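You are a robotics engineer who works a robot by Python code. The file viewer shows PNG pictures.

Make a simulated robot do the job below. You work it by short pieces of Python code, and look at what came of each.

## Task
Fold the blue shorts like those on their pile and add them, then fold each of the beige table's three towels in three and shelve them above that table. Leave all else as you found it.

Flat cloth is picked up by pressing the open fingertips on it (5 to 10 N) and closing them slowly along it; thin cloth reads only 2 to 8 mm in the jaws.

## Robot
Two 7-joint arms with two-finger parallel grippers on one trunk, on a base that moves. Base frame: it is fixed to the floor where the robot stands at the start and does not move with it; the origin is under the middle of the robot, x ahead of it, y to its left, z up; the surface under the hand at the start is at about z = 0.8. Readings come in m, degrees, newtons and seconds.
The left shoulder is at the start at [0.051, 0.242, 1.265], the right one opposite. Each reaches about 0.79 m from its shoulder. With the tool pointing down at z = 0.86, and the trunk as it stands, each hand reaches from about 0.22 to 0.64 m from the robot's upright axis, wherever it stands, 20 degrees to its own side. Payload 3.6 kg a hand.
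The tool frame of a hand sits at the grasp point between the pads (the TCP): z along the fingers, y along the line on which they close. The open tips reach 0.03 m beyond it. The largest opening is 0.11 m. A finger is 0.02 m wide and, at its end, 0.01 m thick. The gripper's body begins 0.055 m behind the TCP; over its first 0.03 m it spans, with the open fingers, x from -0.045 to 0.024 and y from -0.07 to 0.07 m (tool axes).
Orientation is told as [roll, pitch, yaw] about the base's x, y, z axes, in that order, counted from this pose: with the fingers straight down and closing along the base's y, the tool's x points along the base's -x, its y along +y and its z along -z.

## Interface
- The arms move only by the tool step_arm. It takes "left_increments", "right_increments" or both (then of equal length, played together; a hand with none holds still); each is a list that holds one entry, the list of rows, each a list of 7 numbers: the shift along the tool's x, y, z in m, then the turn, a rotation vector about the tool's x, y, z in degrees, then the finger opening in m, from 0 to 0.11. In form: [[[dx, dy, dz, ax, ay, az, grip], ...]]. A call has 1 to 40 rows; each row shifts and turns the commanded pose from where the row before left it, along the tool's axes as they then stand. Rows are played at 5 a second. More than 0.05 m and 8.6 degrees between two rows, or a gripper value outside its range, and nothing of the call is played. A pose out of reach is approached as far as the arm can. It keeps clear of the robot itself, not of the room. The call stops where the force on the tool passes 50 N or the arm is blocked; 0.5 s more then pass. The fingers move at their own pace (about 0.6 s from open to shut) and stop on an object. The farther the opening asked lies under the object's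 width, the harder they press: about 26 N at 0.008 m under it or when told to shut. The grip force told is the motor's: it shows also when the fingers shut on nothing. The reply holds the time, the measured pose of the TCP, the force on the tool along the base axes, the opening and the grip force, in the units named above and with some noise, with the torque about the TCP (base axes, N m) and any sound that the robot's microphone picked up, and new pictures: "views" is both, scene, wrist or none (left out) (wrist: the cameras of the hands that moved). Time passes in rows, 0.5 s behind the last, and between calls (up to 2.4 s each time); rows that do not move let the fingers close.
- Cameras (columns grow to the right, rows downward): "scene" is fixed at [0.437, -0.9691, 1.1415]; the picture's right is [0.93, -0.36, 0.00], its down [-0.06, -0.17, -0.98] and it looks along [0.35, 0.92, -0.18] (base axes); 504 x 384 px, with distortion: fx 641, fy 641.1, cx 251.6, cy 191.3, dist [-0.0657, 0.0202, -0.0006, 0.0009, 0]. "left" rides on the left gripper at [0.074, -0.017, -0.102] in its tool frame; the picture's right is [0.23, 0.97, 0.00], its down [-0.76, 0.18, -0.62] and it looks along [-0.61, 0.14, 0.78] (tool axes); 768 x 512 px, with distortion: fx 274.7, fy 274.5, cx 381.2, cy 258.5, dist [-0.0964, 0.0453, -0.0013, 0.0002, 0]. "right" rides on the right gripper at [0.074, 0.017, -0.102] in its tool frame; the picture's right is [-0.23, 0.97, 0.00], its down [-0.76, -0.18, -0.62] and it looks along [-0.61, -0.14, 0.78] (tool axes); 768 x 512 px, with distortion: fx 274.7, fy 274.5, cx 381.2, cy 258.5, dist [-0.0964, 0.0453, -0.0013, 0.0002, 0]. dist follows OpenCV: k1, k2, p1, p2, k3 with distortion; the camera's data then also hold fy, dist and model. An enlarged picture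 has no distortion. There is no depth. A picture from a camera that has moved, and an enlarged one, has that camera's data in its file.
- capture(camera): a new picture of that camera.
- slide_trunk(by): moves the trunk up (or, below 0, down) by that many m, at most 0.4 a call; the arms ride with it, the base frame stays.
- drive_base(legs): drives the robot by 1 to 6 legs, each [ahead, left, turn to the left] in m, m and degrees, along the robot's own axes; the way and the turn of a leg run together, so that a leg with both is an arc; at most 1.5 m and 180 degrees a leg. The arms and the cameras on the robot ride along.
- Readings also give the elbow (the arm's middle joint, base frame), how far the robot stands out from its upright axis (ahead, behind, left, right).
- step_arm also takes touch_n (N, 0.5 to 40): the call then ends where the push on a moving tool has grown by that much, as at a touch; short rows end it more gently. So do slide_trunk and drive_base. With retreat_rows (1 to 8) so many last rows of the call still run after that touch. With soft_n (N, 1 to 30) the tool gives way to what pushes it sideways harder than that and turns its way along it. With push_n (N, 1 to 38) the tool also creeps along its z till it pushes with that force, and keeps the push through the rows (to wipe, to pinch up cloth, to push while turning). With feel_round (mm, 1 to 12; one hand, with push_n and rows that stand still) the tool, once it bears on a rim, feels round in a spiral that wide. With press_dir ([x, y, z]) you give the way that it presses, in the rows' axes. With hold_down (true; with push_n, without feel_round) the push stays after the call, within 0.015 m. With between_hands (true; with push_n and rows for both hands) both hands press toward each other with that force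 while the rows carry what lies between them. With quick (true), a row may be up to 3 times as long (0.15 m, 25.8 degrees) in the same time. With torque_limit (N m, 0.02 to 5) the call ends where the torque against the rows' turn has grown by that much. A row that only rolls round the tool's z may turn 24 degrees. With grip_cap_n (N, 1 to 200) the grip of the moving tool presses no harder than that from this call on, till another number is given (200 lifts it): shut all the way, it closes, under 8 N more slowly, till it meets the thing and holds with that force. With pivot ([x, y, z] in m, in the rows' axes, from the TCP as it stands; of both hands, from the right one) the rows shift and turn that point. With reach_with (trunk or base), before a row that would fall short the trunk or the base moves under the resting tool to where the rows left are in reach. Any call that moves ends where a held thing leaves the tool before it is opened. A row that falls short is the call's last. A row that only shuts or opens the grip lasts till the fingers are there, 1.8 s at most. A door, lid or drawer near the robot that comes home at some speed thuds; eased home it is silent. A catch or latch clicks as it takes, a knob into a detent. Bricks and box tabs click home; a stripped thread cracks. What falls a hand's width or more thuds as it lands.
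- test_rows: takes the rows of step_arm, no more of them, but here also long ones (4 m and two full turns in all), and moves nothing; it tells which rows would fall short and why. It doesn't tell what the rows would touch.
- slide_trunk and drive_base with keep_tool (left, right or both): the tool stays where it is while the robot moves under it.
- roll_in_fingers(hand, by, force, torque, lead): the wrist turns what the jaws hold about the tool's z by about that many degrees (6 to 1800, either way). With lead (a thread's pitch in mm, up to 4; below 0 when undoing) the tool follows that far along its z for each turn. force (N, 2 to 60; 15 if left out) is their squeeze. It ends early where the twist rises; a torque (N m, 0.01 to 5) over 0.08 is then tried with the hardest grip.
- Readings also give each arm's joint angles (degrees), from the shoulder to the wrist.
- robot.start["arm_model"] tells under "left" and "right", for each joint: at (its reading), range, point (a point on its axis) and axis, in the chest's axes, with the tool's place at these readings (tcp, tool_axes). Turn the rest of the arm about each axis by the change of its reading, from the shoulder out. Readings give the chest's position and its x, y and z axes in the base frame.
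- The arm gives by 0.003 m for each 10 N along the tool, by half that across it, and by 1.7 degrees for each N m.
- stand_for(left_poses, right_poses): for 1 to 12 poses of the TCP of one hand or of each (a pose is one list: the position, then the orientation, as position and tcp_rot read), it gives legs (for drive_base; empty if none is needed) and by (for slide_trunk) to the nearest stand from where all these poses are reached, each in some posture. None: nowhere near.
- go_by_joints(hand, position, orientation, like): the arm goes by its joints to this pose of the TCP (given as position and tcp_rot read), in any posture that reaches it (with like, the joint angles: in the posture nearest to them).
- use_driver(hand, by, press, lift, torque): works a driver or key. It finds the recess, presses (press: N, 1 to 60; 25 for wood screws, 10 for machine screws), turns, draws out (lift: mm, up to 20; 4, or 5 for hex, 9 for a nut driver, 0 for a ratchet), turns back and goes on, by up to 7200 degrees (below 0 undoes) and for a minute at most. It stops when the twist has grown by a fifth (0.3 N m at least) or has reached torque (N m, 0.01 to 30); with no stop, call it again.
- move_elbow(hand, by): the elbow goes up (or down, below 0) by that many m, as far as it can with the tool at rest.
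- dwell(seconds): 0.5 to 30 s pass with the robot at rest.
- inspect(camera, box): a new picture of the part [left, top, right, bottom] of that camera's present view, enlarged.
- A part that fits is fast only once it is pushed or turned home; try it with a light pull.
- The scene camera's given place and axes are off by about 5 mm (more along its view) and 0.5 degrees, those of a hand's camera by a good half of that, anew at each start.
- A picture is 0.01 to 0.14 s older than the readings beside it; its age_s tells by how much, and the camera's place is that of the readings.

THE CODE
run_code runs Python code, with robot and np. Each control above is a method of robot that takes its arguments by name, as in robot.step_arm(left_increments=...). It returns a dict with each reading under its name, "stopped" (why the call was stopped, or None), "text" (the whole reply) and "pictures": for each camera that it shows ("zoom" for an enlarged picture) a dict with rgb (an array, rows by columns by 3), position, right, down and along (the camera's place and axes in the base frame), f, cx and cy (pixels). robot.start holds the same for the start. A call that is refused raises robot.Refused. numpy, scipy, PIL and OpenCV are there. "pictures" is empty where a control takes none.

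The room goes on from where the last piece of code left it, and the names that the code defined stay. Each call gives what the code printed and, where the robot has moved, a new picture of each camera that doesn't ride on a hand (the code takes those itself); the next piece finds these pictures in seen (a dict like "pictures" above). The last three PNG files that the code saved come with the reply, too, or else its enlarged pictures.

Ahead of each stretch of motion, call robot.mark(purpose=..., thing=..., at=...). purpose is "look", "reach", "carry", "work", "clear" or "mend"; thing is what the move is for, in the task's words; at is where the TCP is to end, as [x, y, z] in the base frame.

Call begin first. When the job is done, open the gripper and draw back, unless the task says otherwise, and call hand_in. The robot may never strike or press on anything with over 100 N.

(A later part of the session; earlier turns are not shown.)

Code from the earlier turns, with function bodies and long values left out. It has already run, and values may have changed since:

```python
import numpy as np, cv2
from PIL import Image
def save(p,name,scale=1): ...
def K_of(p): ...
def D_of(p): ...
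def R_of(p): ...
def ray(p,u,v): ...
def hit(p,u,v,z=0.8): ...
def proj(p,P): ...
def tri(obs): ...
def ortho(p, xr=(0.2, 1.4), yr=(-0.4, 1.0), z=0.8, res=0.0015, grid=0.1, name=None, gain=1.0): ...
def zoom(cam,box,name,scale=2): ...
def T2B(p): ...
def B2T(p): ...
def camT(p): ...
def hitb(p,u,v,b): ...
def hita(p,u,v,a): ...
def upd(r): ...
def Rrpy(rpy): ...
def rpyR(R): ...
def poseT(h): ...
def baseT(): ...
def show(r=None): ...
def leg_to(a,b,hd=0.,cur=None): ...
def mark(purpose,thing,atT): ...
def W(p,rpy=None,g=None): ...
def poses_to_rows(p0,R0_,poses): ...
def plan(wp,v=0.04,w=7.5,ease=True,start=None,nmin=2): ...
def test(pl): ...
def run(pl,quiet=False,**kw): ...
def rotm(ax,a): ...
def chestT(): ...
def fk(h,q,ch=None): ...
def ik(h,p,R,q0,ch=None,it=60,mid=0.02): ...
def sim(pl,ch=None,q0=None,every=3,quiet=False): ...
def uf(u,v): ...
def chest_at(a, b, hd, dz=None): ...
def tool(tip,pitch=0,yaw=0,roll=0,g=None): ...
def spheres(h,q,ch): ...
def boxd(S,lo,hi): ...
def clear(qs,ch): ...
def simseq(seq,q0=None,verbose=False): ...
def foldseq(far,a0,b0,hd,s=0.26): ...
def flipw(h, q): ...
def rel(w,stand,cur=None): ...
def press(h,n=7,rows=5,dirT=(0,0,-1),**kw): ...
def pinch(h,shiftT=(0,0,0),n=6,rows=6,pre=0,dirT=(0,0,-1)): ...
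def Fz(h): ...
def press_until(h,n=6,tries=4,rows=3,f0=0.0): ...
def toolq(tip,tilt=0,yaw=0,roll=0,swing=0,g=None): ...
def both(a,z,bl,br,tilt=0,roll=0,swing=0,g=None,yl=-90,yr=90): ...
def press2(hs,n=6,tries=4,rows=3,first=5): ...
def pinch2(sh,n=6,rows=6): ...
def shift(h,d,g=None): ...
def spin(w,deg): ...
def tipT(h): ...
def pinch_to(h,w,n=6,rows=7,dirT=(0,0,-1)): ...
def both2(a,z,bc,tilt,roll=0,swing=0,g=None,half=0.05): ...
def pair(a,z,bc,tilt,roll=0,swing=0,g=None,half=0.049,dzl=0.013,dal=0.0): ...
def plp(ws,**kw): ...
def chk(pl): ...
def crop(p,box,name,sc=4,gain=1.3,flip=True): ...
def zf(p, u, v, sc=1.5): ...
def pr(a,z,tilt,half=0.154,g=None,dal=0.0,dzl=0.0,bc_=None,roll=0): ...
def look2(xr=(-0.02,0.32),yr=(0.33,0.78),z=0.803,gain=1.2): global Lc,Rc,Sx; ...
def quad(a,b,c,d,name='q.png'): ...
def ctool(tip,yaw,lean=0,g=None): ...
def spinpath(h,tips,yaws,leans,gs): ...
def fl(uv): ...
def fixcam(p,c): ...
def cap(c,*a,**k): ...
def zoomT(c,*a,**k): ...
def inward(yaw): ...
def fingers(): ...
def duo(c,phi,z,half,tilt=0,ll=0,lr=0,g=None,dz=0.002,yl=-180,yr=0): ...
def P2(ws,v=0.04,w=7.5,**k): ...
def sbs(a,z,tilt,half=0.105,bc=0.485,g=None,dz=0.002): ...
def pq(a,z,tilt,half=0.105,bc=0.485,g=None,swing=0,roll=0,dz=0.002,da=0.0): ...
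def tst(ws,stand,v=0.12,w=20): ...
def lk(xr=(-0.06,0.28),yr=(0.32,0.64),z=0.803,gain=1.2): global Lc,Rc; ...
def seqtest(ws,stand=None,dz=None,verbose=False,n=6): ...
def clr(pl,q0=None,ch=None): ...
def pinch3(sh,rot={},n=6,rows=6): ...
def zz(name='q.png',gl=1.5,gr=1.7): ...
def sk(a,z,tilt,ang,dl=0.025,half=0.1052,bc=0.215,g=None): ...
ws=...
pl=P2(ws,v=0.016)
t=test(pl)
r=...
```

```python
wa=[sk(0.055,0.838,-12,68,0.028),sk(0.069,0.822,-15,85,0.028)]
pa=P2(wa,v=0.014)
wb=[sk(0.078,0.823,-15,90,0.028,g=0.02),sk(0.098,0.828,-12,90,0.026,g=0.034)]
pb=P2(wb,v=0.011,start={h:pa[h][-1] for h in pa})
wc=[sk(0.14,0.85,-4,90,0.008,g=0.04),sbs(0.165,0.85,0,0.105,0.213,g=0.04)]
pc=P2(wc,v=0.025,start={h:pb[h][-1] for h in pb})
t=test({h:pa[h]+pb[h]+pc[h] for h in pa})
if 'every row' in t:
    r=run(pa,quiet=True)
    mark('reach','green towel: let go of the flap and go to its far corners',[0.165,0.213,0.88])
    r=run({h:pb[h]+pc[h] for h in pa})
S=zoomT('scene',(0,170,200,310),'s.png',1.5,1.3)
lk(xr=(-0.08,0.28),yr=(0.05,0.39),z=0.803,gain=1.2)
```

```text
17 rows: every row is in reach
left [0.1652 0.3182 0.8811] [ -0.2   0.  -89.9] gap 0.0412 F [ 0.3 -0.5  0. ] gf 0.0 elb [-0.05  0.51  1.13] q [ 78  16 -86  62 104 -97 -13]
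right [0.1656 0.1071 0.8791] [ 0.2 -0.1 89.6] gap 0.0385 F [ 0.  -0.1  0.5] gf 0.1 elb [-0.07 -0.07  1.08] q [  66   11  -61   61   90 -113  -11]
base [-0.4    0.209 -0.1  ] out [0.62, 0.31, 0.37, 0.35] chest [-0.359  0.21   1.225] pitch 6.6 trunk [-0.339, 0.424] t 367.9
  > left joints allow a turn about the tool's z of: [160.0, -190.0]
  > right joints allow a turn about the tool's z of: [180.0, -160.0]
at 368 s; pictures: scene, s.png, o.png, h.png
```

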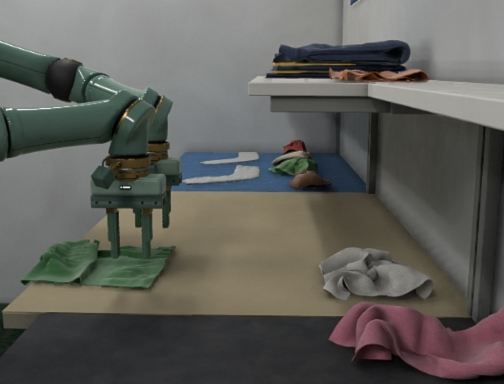

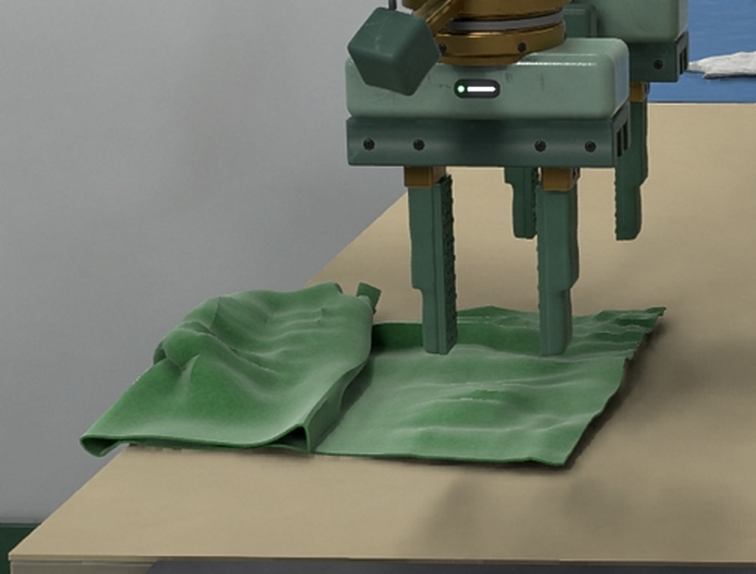

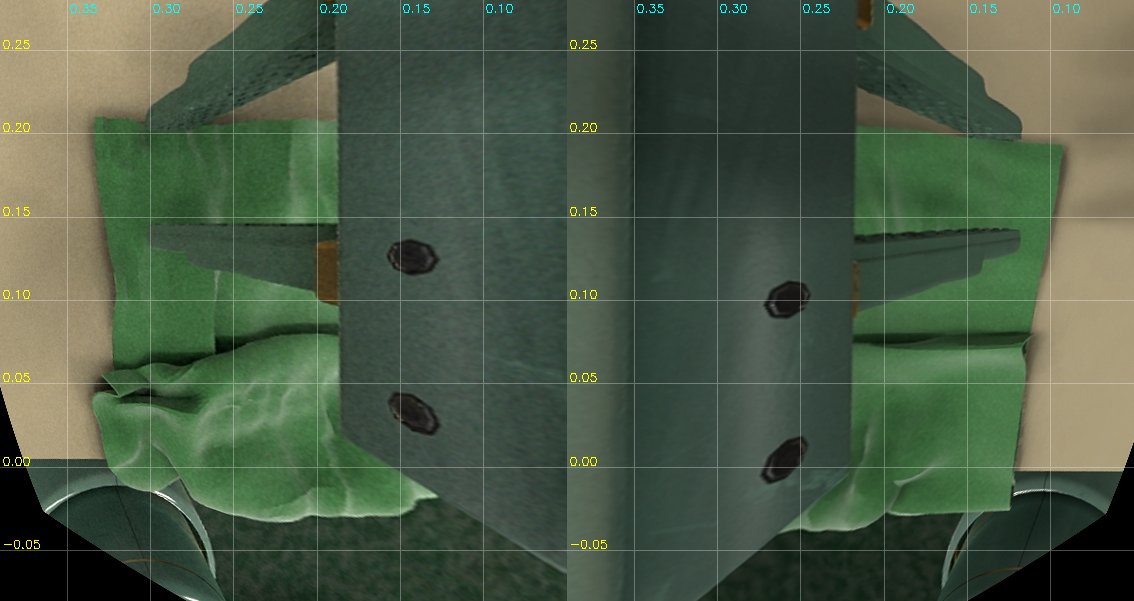

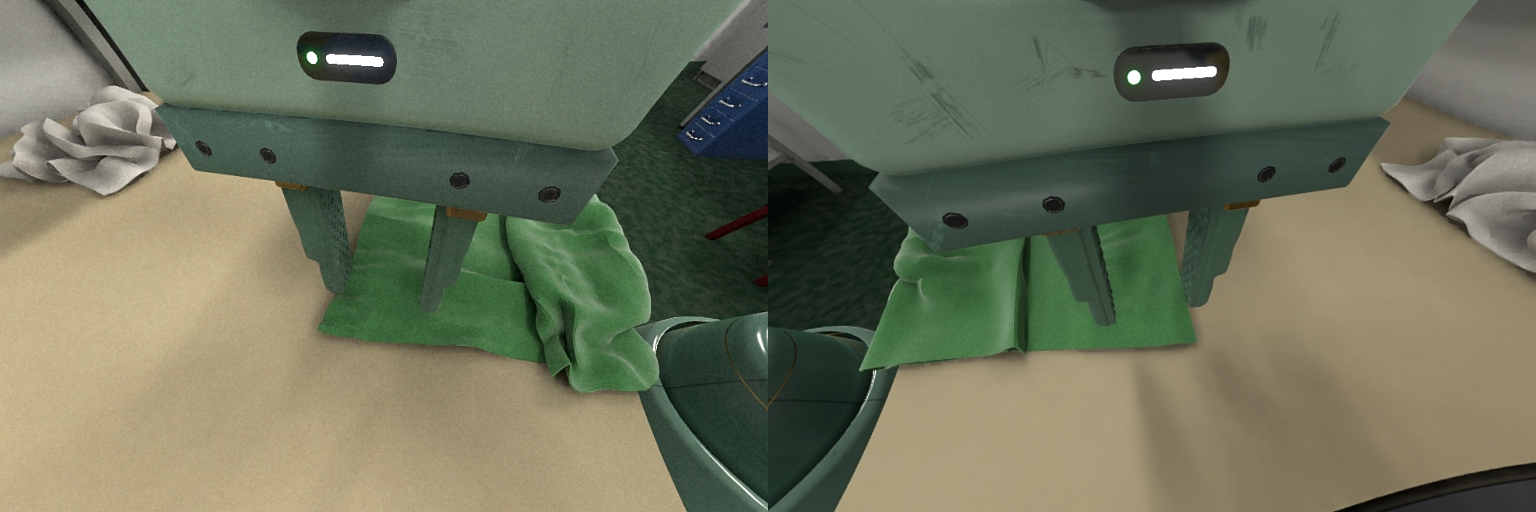

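```python
wl=[toolq([0.186,0.3185,0.825],0,-90,g=0.041),toolq([0.1915,0.3185,0.807],0,-90,g=0.041)]
wr=[toolq([0.176,0.110,0.823],0,87,g=0.041),toolq([0.1785,0.1115,0.805],0,86,g=0.041)]
pl=plan({'left':wl,'right':wr},v=0.016); t=test(pl)
if 'every row' in t:
    mark('reach','green towel: its far corners',[0.18,0.215,0.832])
    r=run(pl,quiet=True)
    r=press2(['left','right'],n=6,first=4); show(r)
    f1=fingers()
    r=pinch2({'left':[-0.009,0,0],'right':[-0.009,0.0005,0]},n=6,rows=6); show(r)
    f2=fingers(); quad(f1[0],f1[1],f2[0],f2[1])
```

```text
6 rows: every row is in reach
left [0.1914 0.3187 0.8325] [ -0.1   0.1 -90. ] gap 0.0414 F [-0.2  0.9  6.2] gf 0.3 elb [-0.05  0.46  1.11] q [ 74   6 -84  40  99 -90 -28]
right [0.1779 0.1111 0.8301] [-0.2 -0.1 86.2] gap 0.041 F [ 1.6 -0.5  4.4] gf 0.1 elb [-0.07 -0.03  1.07] q [  64    5  -62   47   82 -101  -20]
base [-0.4    0.209 -0.1  ] out [0.65, 0.31, 0.32, 0.32] chest [-0.36   0.21   1.226] pitch 6.6 trunk [-0.339, 0.424] t 370.6
  > left joints allow a turn about the tool's z of: [140.0, -200.0]
  > right joints allow a turn about the tool's z of: [190.0, -150.0]
left [0.1836 0.3179 0.8328] [  0.1  -0.1 -90.2] gap 0.0025 F [ 2.8 -0.4  6.3] gf 26.3 elb [-0.05  0.47  1.1 ] q [ 73   9 -84  46  98 -90 -25]
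right [0.1711 0.1124 0.8297] [-0.1 -0.2 86.3] gap 0.0025 F [ 3.3 -1.1  5.9] gf 26.2 elb [-0.07 -0.04  1.06] q [  63    6  -62   50   82 -102  -18]
base [-0.4    0.209 -0.1  ] out [0.64, 0.31, 0.33, 0.33] chest [-0.359  0.21   1.225] pitch 6.6 trunk [-0.339, 0.424] t 372.1
  > left joints allow a turn about the tool's z of: [140.0, -200.0]
  > right joints allow a turn about the tool's z of: [190.0, -150.0]
at 372 s; pictures: scene, q.png
```

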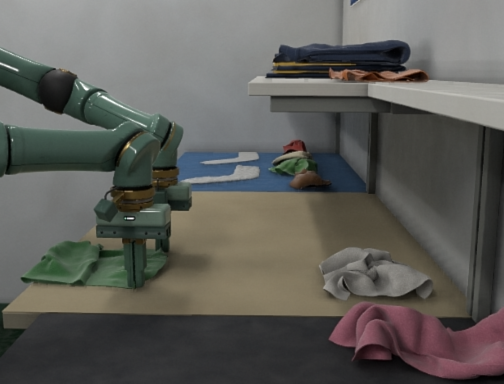

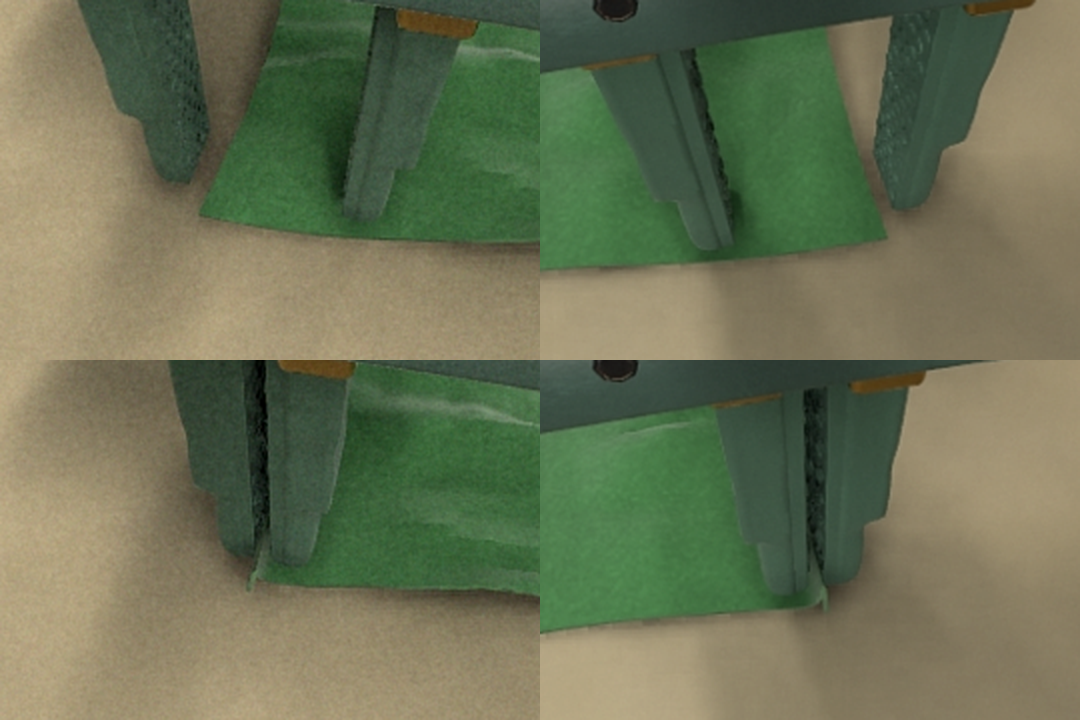

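```python
ws=[pq(0.18,0.86,4,0.103,0.215,da=0.008),pq(0.18,0.98,16,0.1035,0.215,da=0.002),pq(0.21,1.10,28,0.104,0.215),pq(0.24,1.16,35,0.104,0.215)]
pl=P2(ws,v=0.04); t=test(pl)
if 'every row' in t:
    mark('mend','green towel: hang it open again for a neater fold',[0.223,0.215,1.185])
    r=run(pl)
    r=run(P2([sbs(0.24,1.16,35,0.111,0.215)],v=0.003,ease=False),touch_n=2.5)
S=zoomT('scene',(110,20,310,300),'s.png',1.3,1.2)
Lc=cap('left','l.png',gain=1.3,flip=True);Rc=cap('right','r.png',gain=1.3,flip=True)
```

```text
12 rows: every row is in reach
left [0.2212 0.3187 1.1822] [ 35.    0.5 -89.7] gap 0.0025 F [ 0.1  0.6 -1.1] gf 25.7 elb [-0.04  0.55  1.26] q [ 103   23  -78   84   97 -107    2]
right [0.2207 0.1118 1.1814] [-34.9   0.   89.9] gap 0.0025 F [0.1 0.2 0.7] gf 26.3 elb [-0.03 -0.09  1.2 ] q [  88   16  -55   83   90 -125    4]
base [-0.4    0.209 -0.1  ] out [0.65, 0.31, 0.41, 0.38] chest [-0.359  0.21   1.226] pitch 6.6 trunk [-0.339, 0.424] t 375.1
  > left joints allow a turn about the tool's z of: [170.0, -170.0]
  > right joints allow a turn about the tool's z of: [200.0, -170.0]
left [0.223  0.3244 1.186 ] [ 34.8  -0.1 -90.3] gap 0.0025 F [ 0.2 -1.6 -1.1] gf 26.1 elb [-0.05  0.55  1.26] q [ 102   24  -77   84   98 -106    1]
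right [0.223  0.1041 1.1838] [-34.9  -0.1  90. ] gap 0.0025 F [0.3 2.2 0.5] gf 25.8 elb [-0.04 -0.1   1.2 ] q [  88   16  -55   83   90 -125    3]
base [-0.4    0.209 -0.1  ] out [0.65, 0.31, 0.42, 0.38] chest [-0.359  0.21   1.226] pitch 6.6 trunk [-0.339, 0.424] t 376.3
  > left joints allow a turn about the tool's z of: [170.0, -170.0]
  > right joints allow a turn about the tool's z of: [170.0, -170.0]
at 378 s; pictures: scene, s.png, l.png, r.png
```

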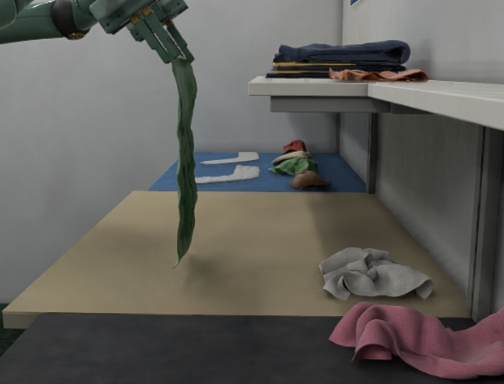

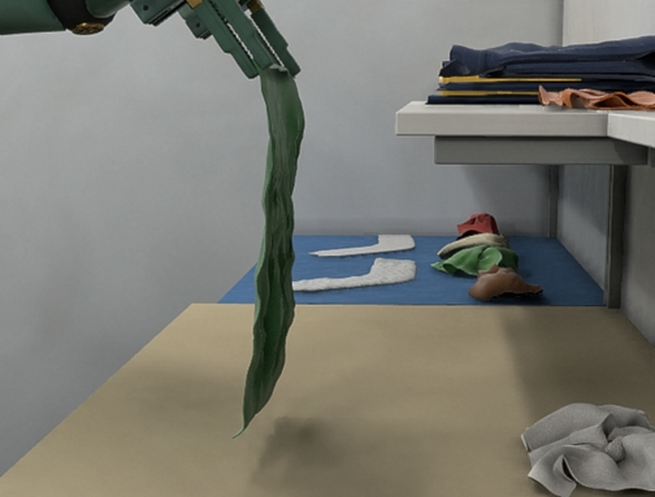

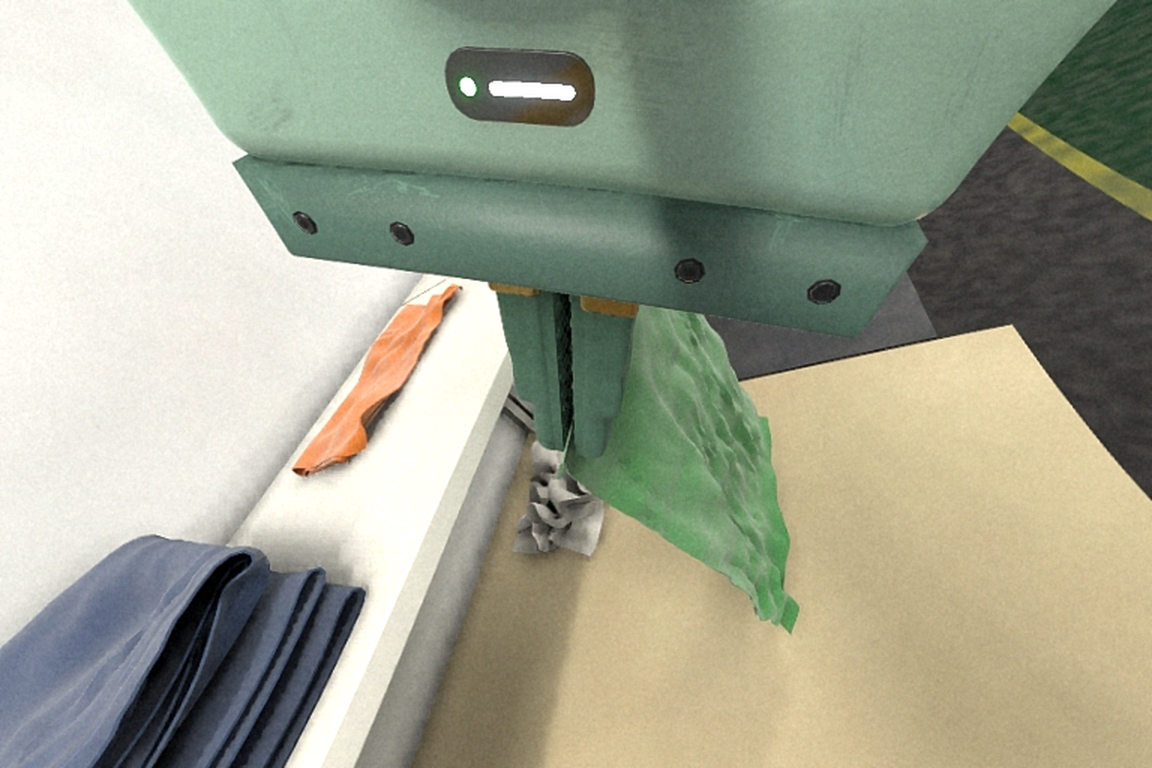

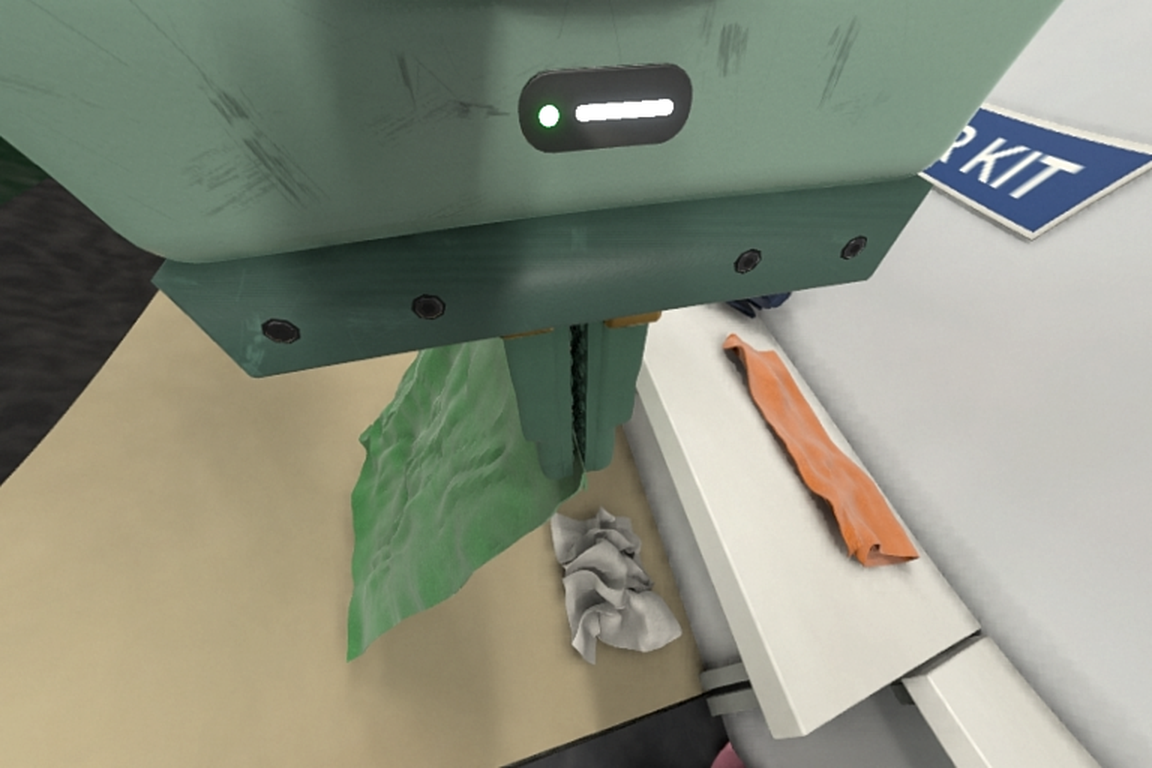

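```python
hf=0.1087; bc=0.2145
wa=[sbs(0.258,1.147,34,hf,bc),sbs(0.248,1.134,31,hf,bc),sbs(0.205,1.121,25,hf,bc),sbs(0.15,1.104,17,hf,bc),sbs(0.075,1.049,7,hf,bc),sbs(0.017,0.987,-2,hf,bc),sbs(-0.034,0.930,-9,hf,bc),
    sbs(-0.062,0.908,-9,hf,bc),sbs(-0.068,0.890,-9,hf,bc),sbs(-0.050,0.875,-9,hf,bc),sbs(-0.008,0.868,-9,hf,bc),sbs(0.035,0.852,-9,hf,bc)]
pl=P2(wa,v=0.02); t=test(pl)
if 'every row' in t:
    mark('work','green towel: lay it flat and fold the first third back',[0.04,bc,0.88])
    r=run(pl)
S=zoomT('scene',(0,170,200,310),'s.png',1.5,1.3)
lk(xr=(-0.08,0.28),yr=(0.05,0.39),z=0.803,gain=1.2)
```

```text
30 rows: every row is in reach
left [0.0404 0.323  0.882 ] [ -8.5  -0.3 -89.6] gap 0.0025 F [ 0.4 -1.8  0.3] gf 26.0 elb [-0.07  0.57  1.13] q [  77   28  -92   94  111 -100    7]
right [0.0407 0.1041 0.88  ] [ 8.5  0.3 90. ] gap 0.0025 F [0.2 1.7 0.7] gf 26.5 elb [-0.1  -0.13  1.06] q [  61   24  -69   92  108 -123   14]
base [-0.4    0.209 -0.1  ] out [0.52, 0.31, 0.43, 0.41] chest [-0.359  0.21   1.226] pitch 6.6 trunk [-0.339, 0.424] t 385.6
  > left joints allow a turn about the tool's z of: [190.0, -190.0]
  > right joints allow a turn about the tool's z of: [170.0, -200.0]
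at 386 s; pictures: scene, s.png, o.png, h.png
```

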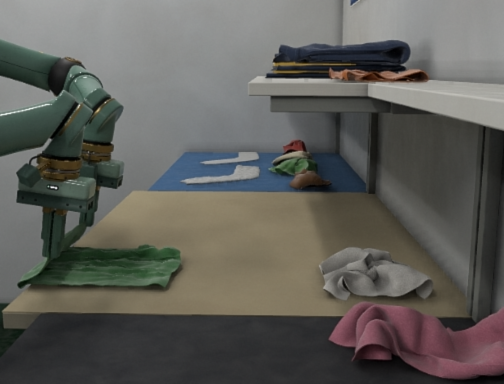

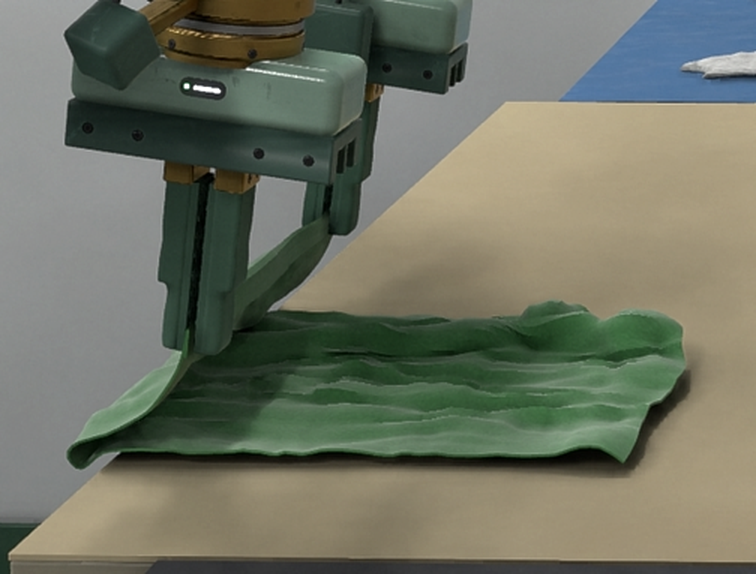

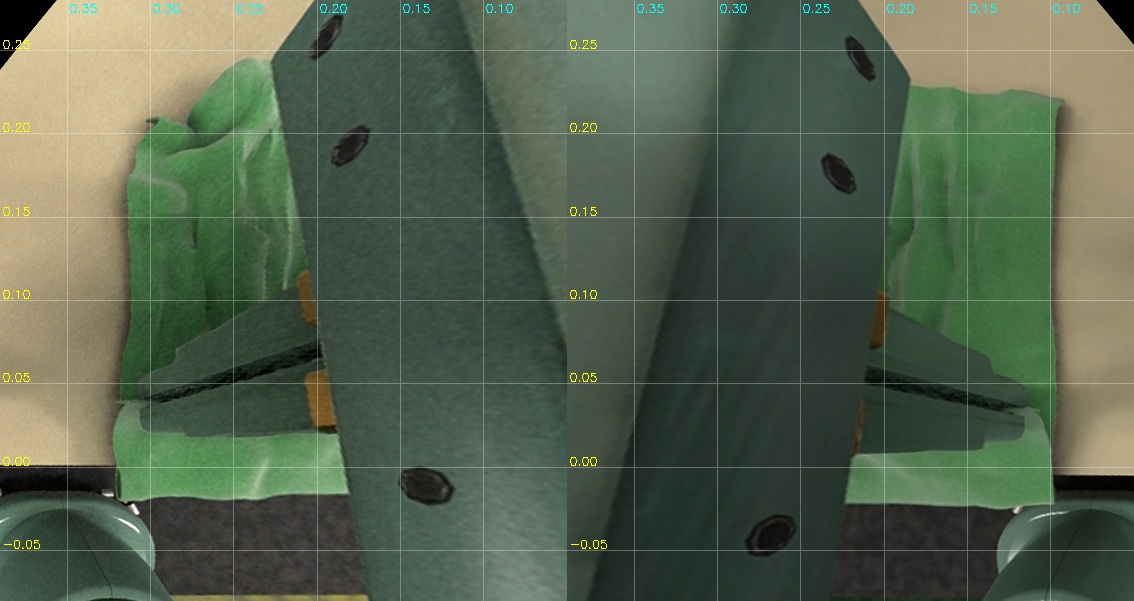

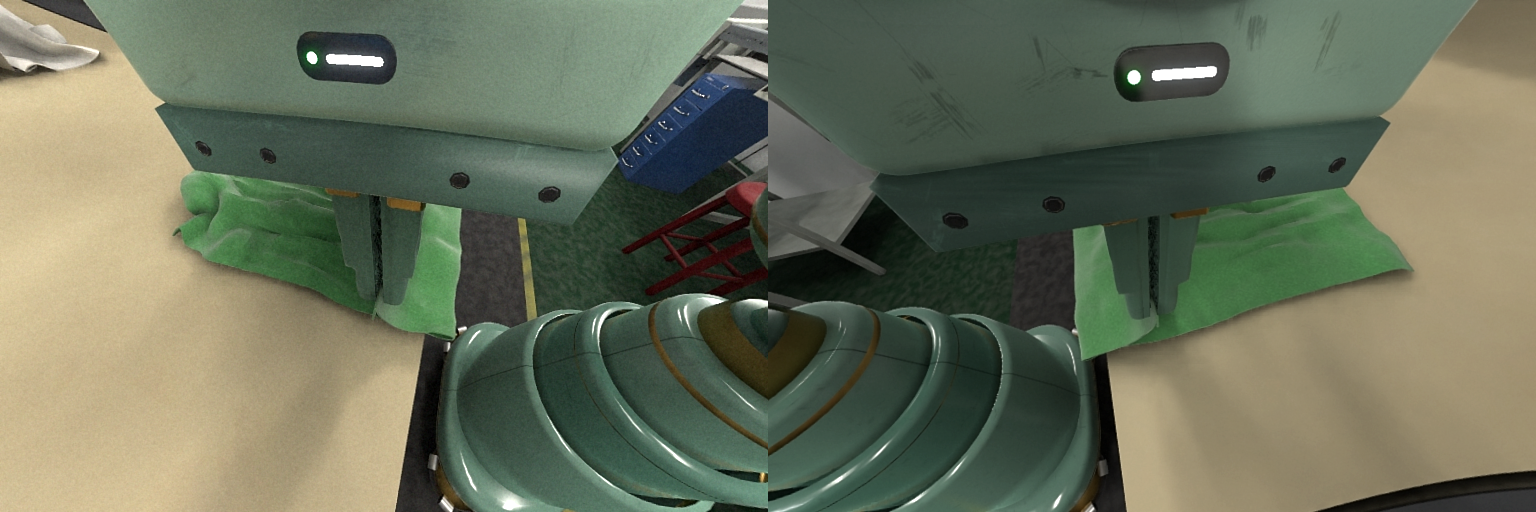

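```python
wa=[sbs(0.047,0.837,-12,hf,bc),sbs(0.056,0.820,-15,hf,bc)]
pa=P2(wa,v=0.014)
wb=[sbs(0.065,0.821,-15,hf,bc,g=0.02),sbs(0.088,0.827,-12,hf,bc,g=0.034)]
pb=P2(wb,v=0.011,start={h:pa[h][-1] for h in pa})
wc=[sbs(0.135,0.85,-4,0.102,0.208,g=0.04),sbs(0.18,0.852,0,0.094,0.204,g=0.042)]
pc=P2(wc,v=0.025,start={h:pb[h][-1] for h in pb})
t=test({h:pa[h]+pb[h]+pc[h] for h in pa})
if 'every row' in t:
    r=run(pa,quiet=True)
    mark('reach','green towel: let go of the flap and go to its far corners',[0.18,0.204,0.88])
    r=run({h:pb[h]+pc[h] for h in pa})
S=zoomT('scene',(0,170,200,310),'s.png',1.5,1.3)
lk(xr=(-0.08,0.28),yr=(0.05,0.39),z=0.803,gain=1.2)
Z=zoomT('left',(310,130,530,310),'l.png',1.3,1.4,True)
Image.open('s.png').save('s.png')
```

```text
16 rows: every row is in reach
left [0.1802 0.298  0.8824] [  0.   -0.1 -89.8] gap 0.0425 F [0.4 0.1 0.2] gf 0.1 elb [-0.04  0.48  1.13] q [ 78  10 -86  54 104 -96 -16]
right [0.1801 0.1096 0.8814] [ 0.2  0.  90.1] gap 0.0425 F [0.1 0.2 0.5] gf 0.1 elb [-0.06 -0.05  1.09] q [  68    8  -63   54   90 -110  -16]
base [-0.4    0.209 -0.1  ] out [0.64, 0.31, 0.34, 0.34] chest [-0.359  0.21   1.226] pitch 6.6 trunk [-0.339, 0.424] t 390.0
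  > left joints allow a turn about the tool's z of: [150.0, -190.0]
  > right joints allow a turn about the tool's z of: [180.0, -150.0]
at 390 s; pictures: scene, h.png, l.png, s.png
```

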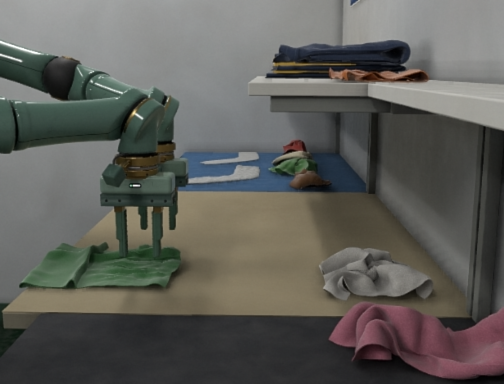

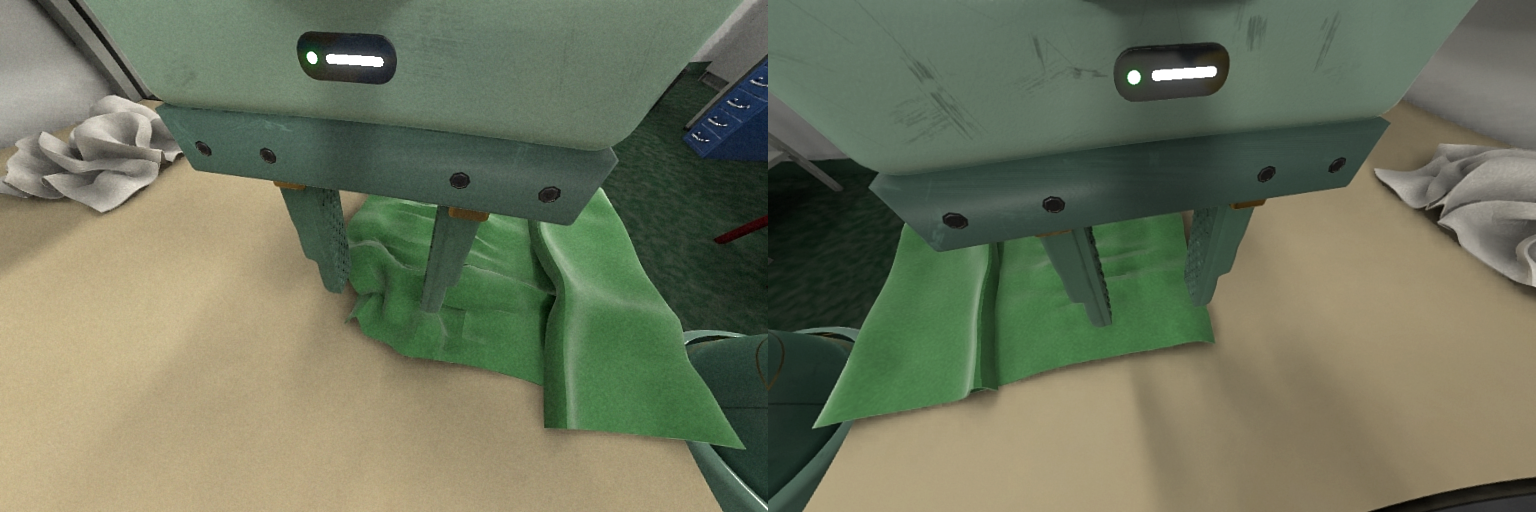

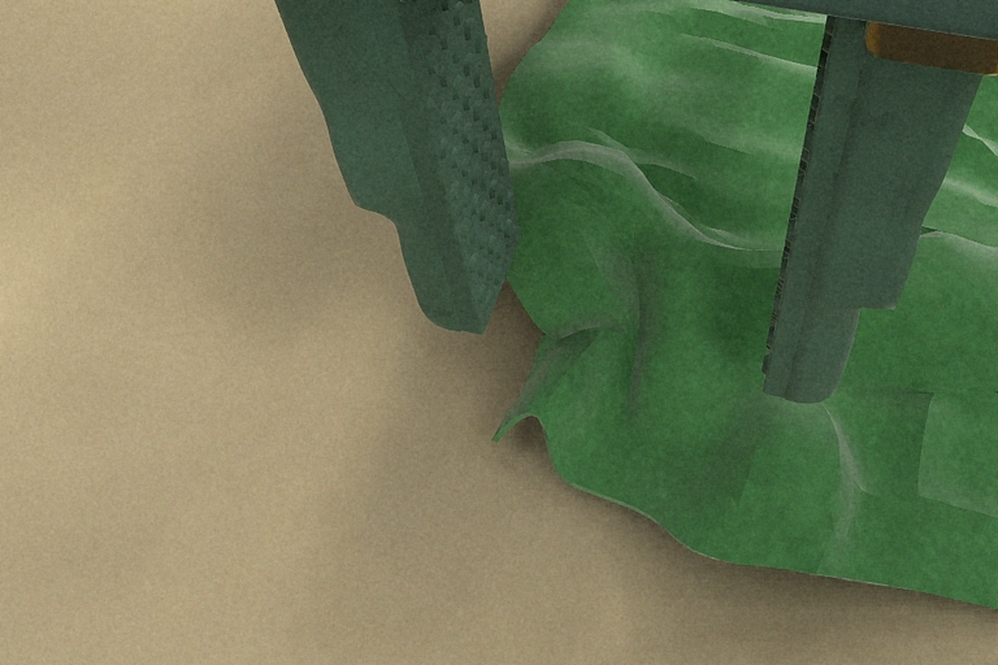

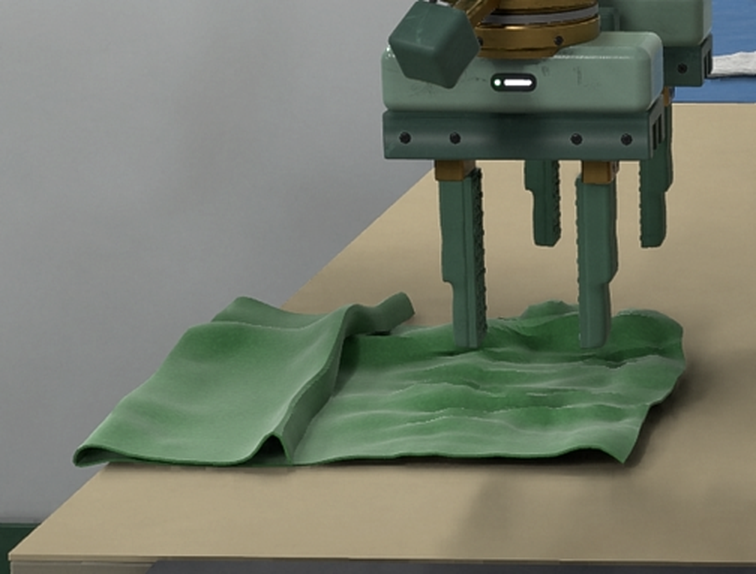

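```python
lk(xr=(-0.06,0.28),yr=(0.05,0.39),z=0.805,gain=1.3)
```

```text
at 390 s; pictures: o.png, h.png
```

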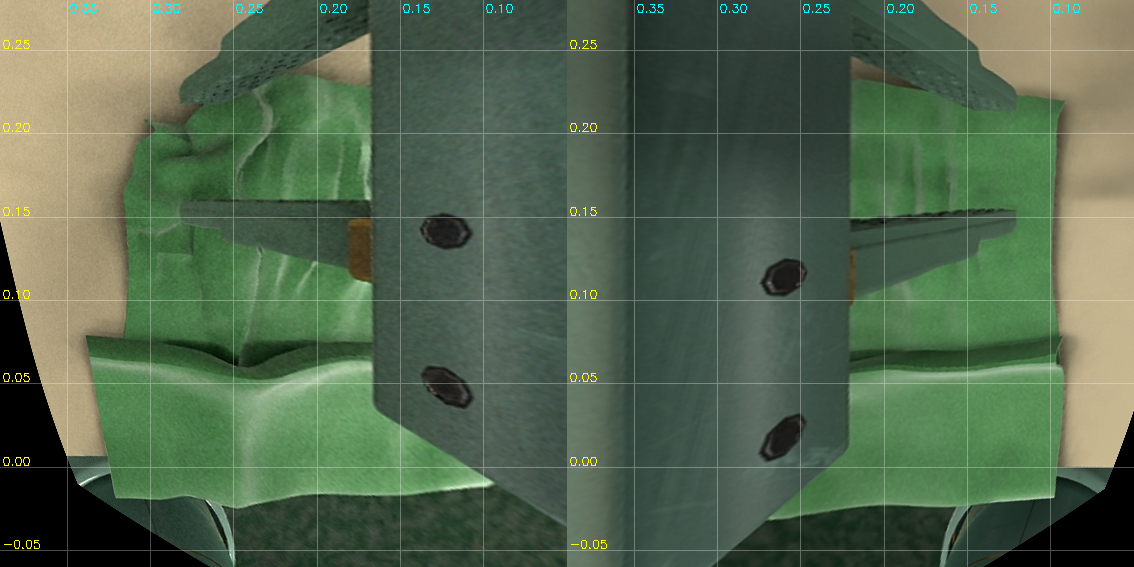

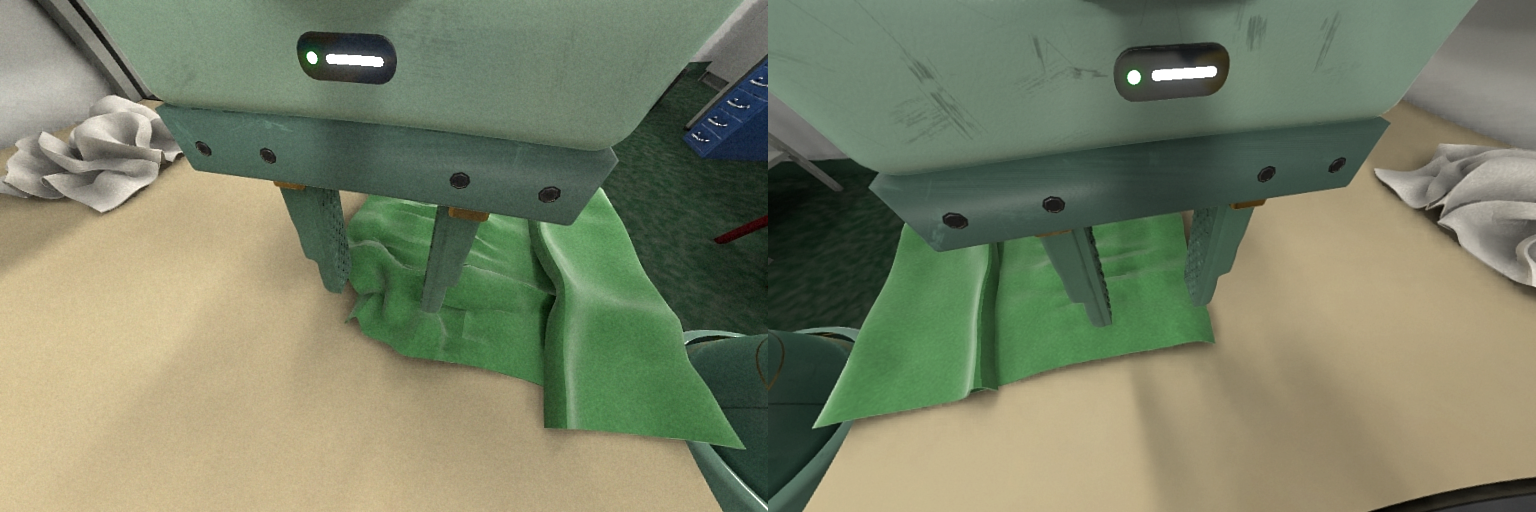

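```python
wl=[toolq([0.190,0.294,0.828],0,-90,g=0.041),toolq([0.1935,0.2925,0.808],0,-90,g=0.041)]
wr=[toolq([0.202,0.111,0.826],0,89,g=0.041),toolq([0.2055,0.1115,0.805],0,88,g=0.041)]
pl=plan({'left':wl,'right':wr},v=0.016); t=test(pl)
if 'every row' in t:
    mark('reach','green towel: its far corners',[0.185,0.202,0.832])
    r=run(pl,quiet=True)
    r=press2(['left','right'],n=6,first=4); show(r)
    f1=fingers()
    r=pinch2({'left':[-0.015,0,0],'right':[-0.016,0.0005,0]},n=6,rows=6); show(r)
    f2=fingers(); quad(f1[0],f1[1],f2[0],f2[1])
S=zoomT('scene',(0,170,200,310),'s.png',1.5,1.3)
```

```text
6 rows: every row is in reach
left [0.1938 0.2928 0.8322] [ -0.3  -0.1 -89.7] gap 0.0427 F [0.1 0.  5.4] gf 0.2 elb [-0.05  0.42  1.11] q [ 74   0 -84  32  99 -89 -30]
right [0.2059 0.1114 0.8301] [ 0.1 -0.1 88. ] gap 0.0425 F [0.1 0.2 5.8] gf 0.0 elb [-0.06  0.02  1.11] q [ 72  -6 -63  19  81 -90 -38]
base [-0.4    0.209 -0.1  ] out [0.67, 0.31, 0.3, 0.3] chest [-0.36   0.21   1.226] pitch 6.6 trunk [-0.339, 0.424] t 393.4
  > left joints allow a turn about the tool's z of: [140.0, -200.0]
  > right joints allow a turn about the tool's z of: [220.0, -130.0]
left [0.1805 0.2928 0.8327] [  0.1   0.  -89.8] gap 0.0029 F [ 5.1 -0.6  6.1] gf 25.9 elb [-0.05  0.45  1.1 ] q [ 74   5 -85  44  99 -90 -23]
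right [0.1915 0.1123 0.8299] [-0.6  0.  87.7] gap 0.0025 F [ 3.8 -0.6  5.8] gf 23.9 elb [-0.06 -0.02  1.08] q [ 67   2 -63  39  82 -97 -26]
base [-0.4    0.209 -0.1  ] out [0.65, 0.31, 0.31, 0.31] chest [-0.359  0.21   1.226] pitch 6.6 trunk [-0.339, 0.424] t 395.2
  > left joints allow a turn about the tool's z of: [150.0, -200.0]
  > right joints allow a turn about the tool's z of: [200.0, -140.0]
at 395 s; pictures: scene, q.png, s.png
```

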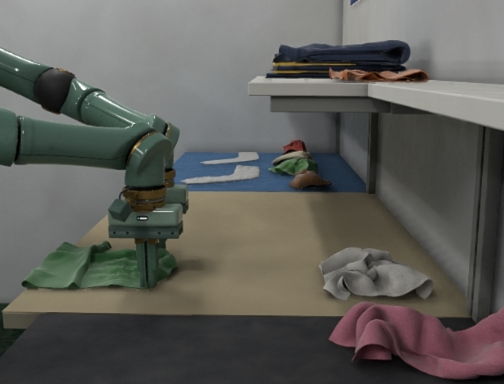

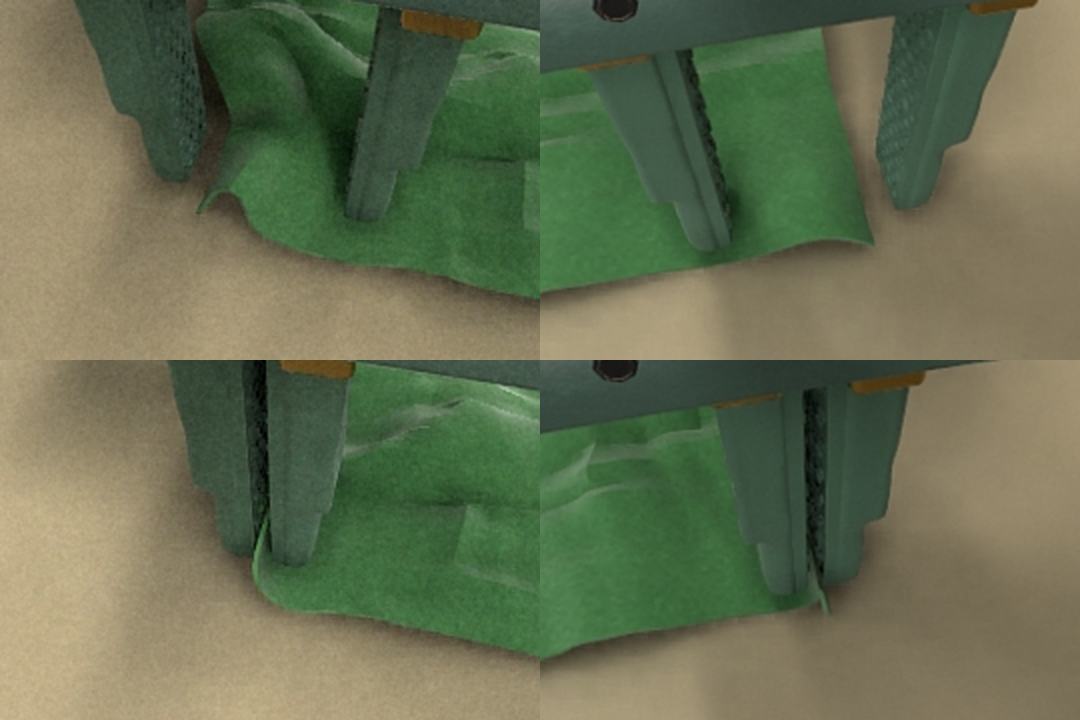

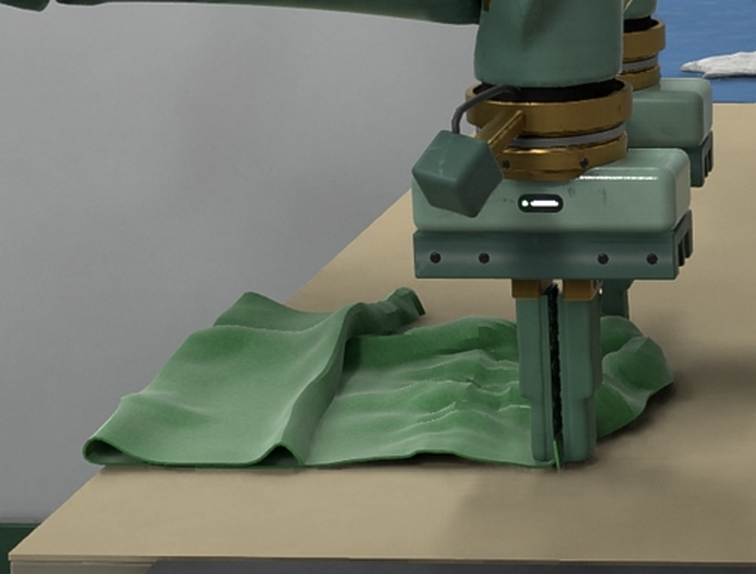

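```python
wa=[pq(0.183,0.83,2,0.092,0.203,da=-0.010),pq(0.162,0.868,10,0.096,0.206,da=-0.006),pq(0.115,0.888,22,0.099,0.209,da=0.0),pq(0.06,0.876,38,0.10,0.2105,da=0.006),pq(0.026,0.85,50,0.10,0.211,da=0.011),pq(0.010,0.829,57,0.10,0.211,da=0.012)]
pa=P2(wa,v=0.02)
wb=[pq(0.006,0.830,58,0.10,0.211,g=0.016,da=0.011),pq(-0.020,0.830,60,0.099,0.211,g=0.034,da=0.008),pq(-0.040,0.824,62,0.097,0.211,g=0.05,da=0.005),pq(-0.040,0.815,63,0.095,0.211,g=0.054,da=0.005)]
pb=P2(wb,v=0.01,start={h:pa[h][-1] for h in pa})
t=test({h:pa[h]+pb[h] for h in pa})
if 'every row' in t:
    mark('work','green towel: fold the last third over',[-0.015,0.211,0.845])
    r=run(pa,quiet=True)
    S=zoomT('scene',(0,190,160,310),'s0.png',1.3,1.3)
    mark('reach','folded green towel: its overhanging edge',[-0.067,0.211,0.829])
    r=run(pb)
S=zoomT('scene',(0,190,160,310),'s.png',1.5,1.3)
zz(gl=1.4,gr=1.4)
```

```text
26 rows: every row is in reach
left [-0.0636  0.3061  0.8292] [ 63.1   0.2 -90.1] gap 0.0527 F [ 0.5  1.2 -1.4] gf 0.1 elb [-0.16  0.57  1.  ] q [  47   28 -113  119   11 -125   62]
right [-0.0693  0.1158  0.8272] [-63.2   0.1  90. ] gap 0.0526 F [0.4 0.1 1.1] gf 0.1 elb [-0.22 -0.17  0.97] q [  32   31  -98  118   -5 -113   44]
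base [-0.4    0.209 -0.1  ] out [0.38, 0.31, 0.44, 0.44] chest [-0.359  0.21   1.226] pitch 6.6 trunk [-0.339, 0.424] t 401.8
  > left joints allow a turn about the tool's z of: [280.0, -200.0]
  > right joints allow a turn about the tool's z of: [200.0, -280.0]
at 402 s; pictures: scene, s0.png, s.png, q.png
```

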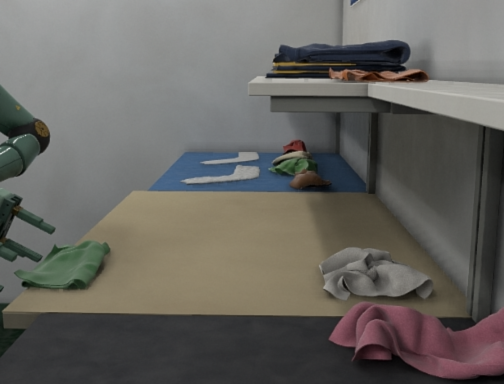

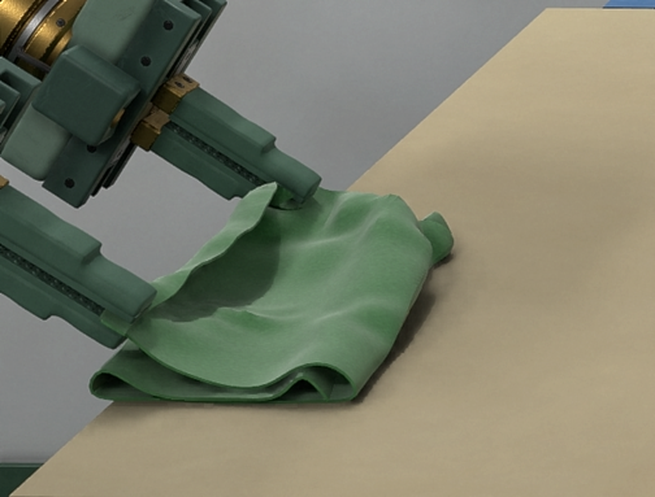

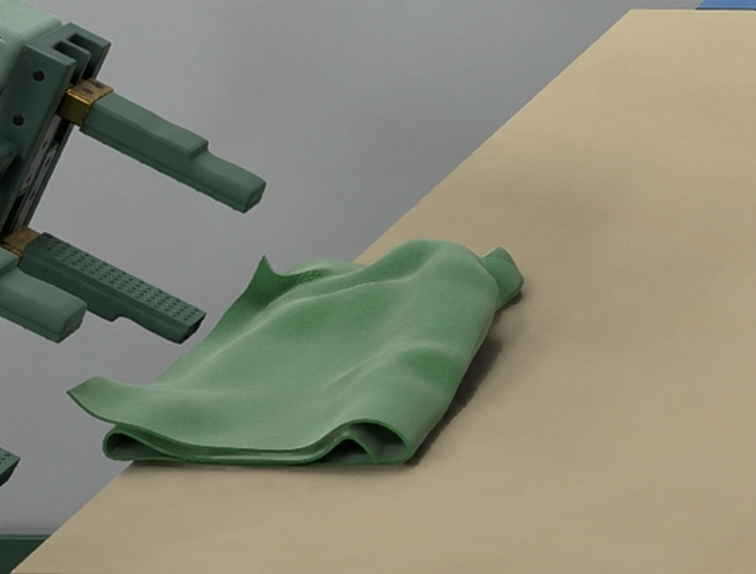

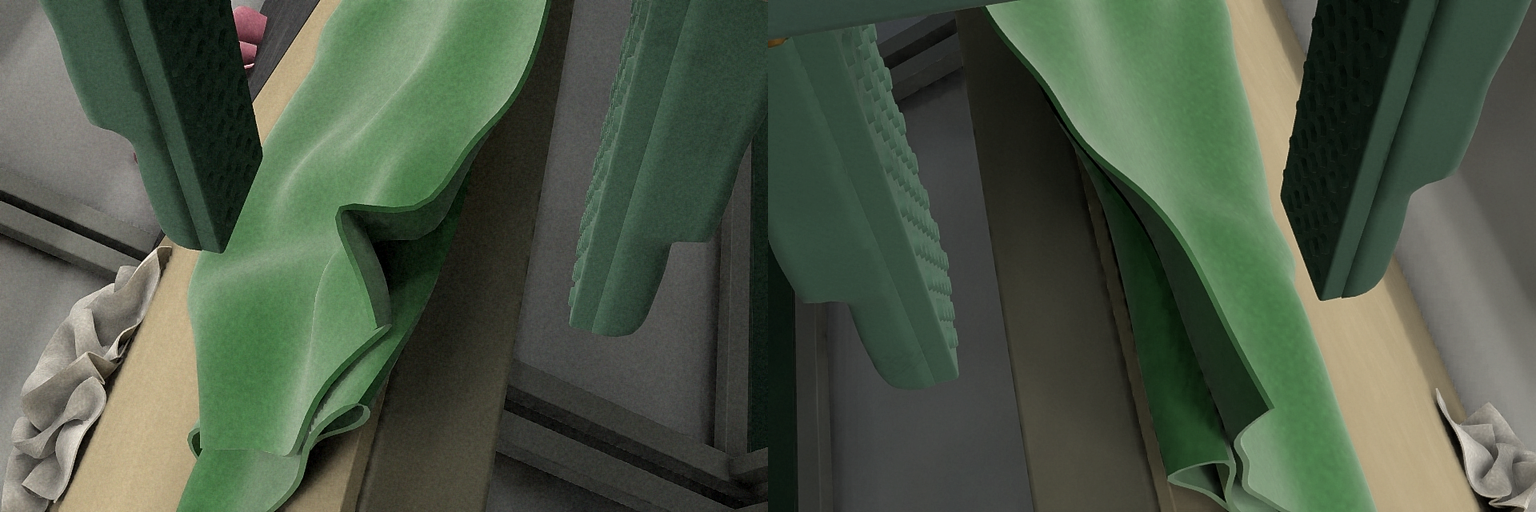

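```python
Zl=zoomT('left',(300,110,480,290),'l.png',1.4,1.5,True)
Zr=zoomT('right',(290,110,470,290),'r.png',1.4,1.5,True)
S=zoomT('scene',(0,225,120,305),'s.png',2.0,1.3)
print(np.array(Zl['rgb']).shape,np.array(S['rgb']).shape, Zl['position'] if 'position' in Zl else Zl.keys())
```

```text
(512, 768, 3) (383, 504, 3) [-0.15997815  0.38227609  0.85792701]
at 402 s; pictures: l.png, r.png, s.png
```

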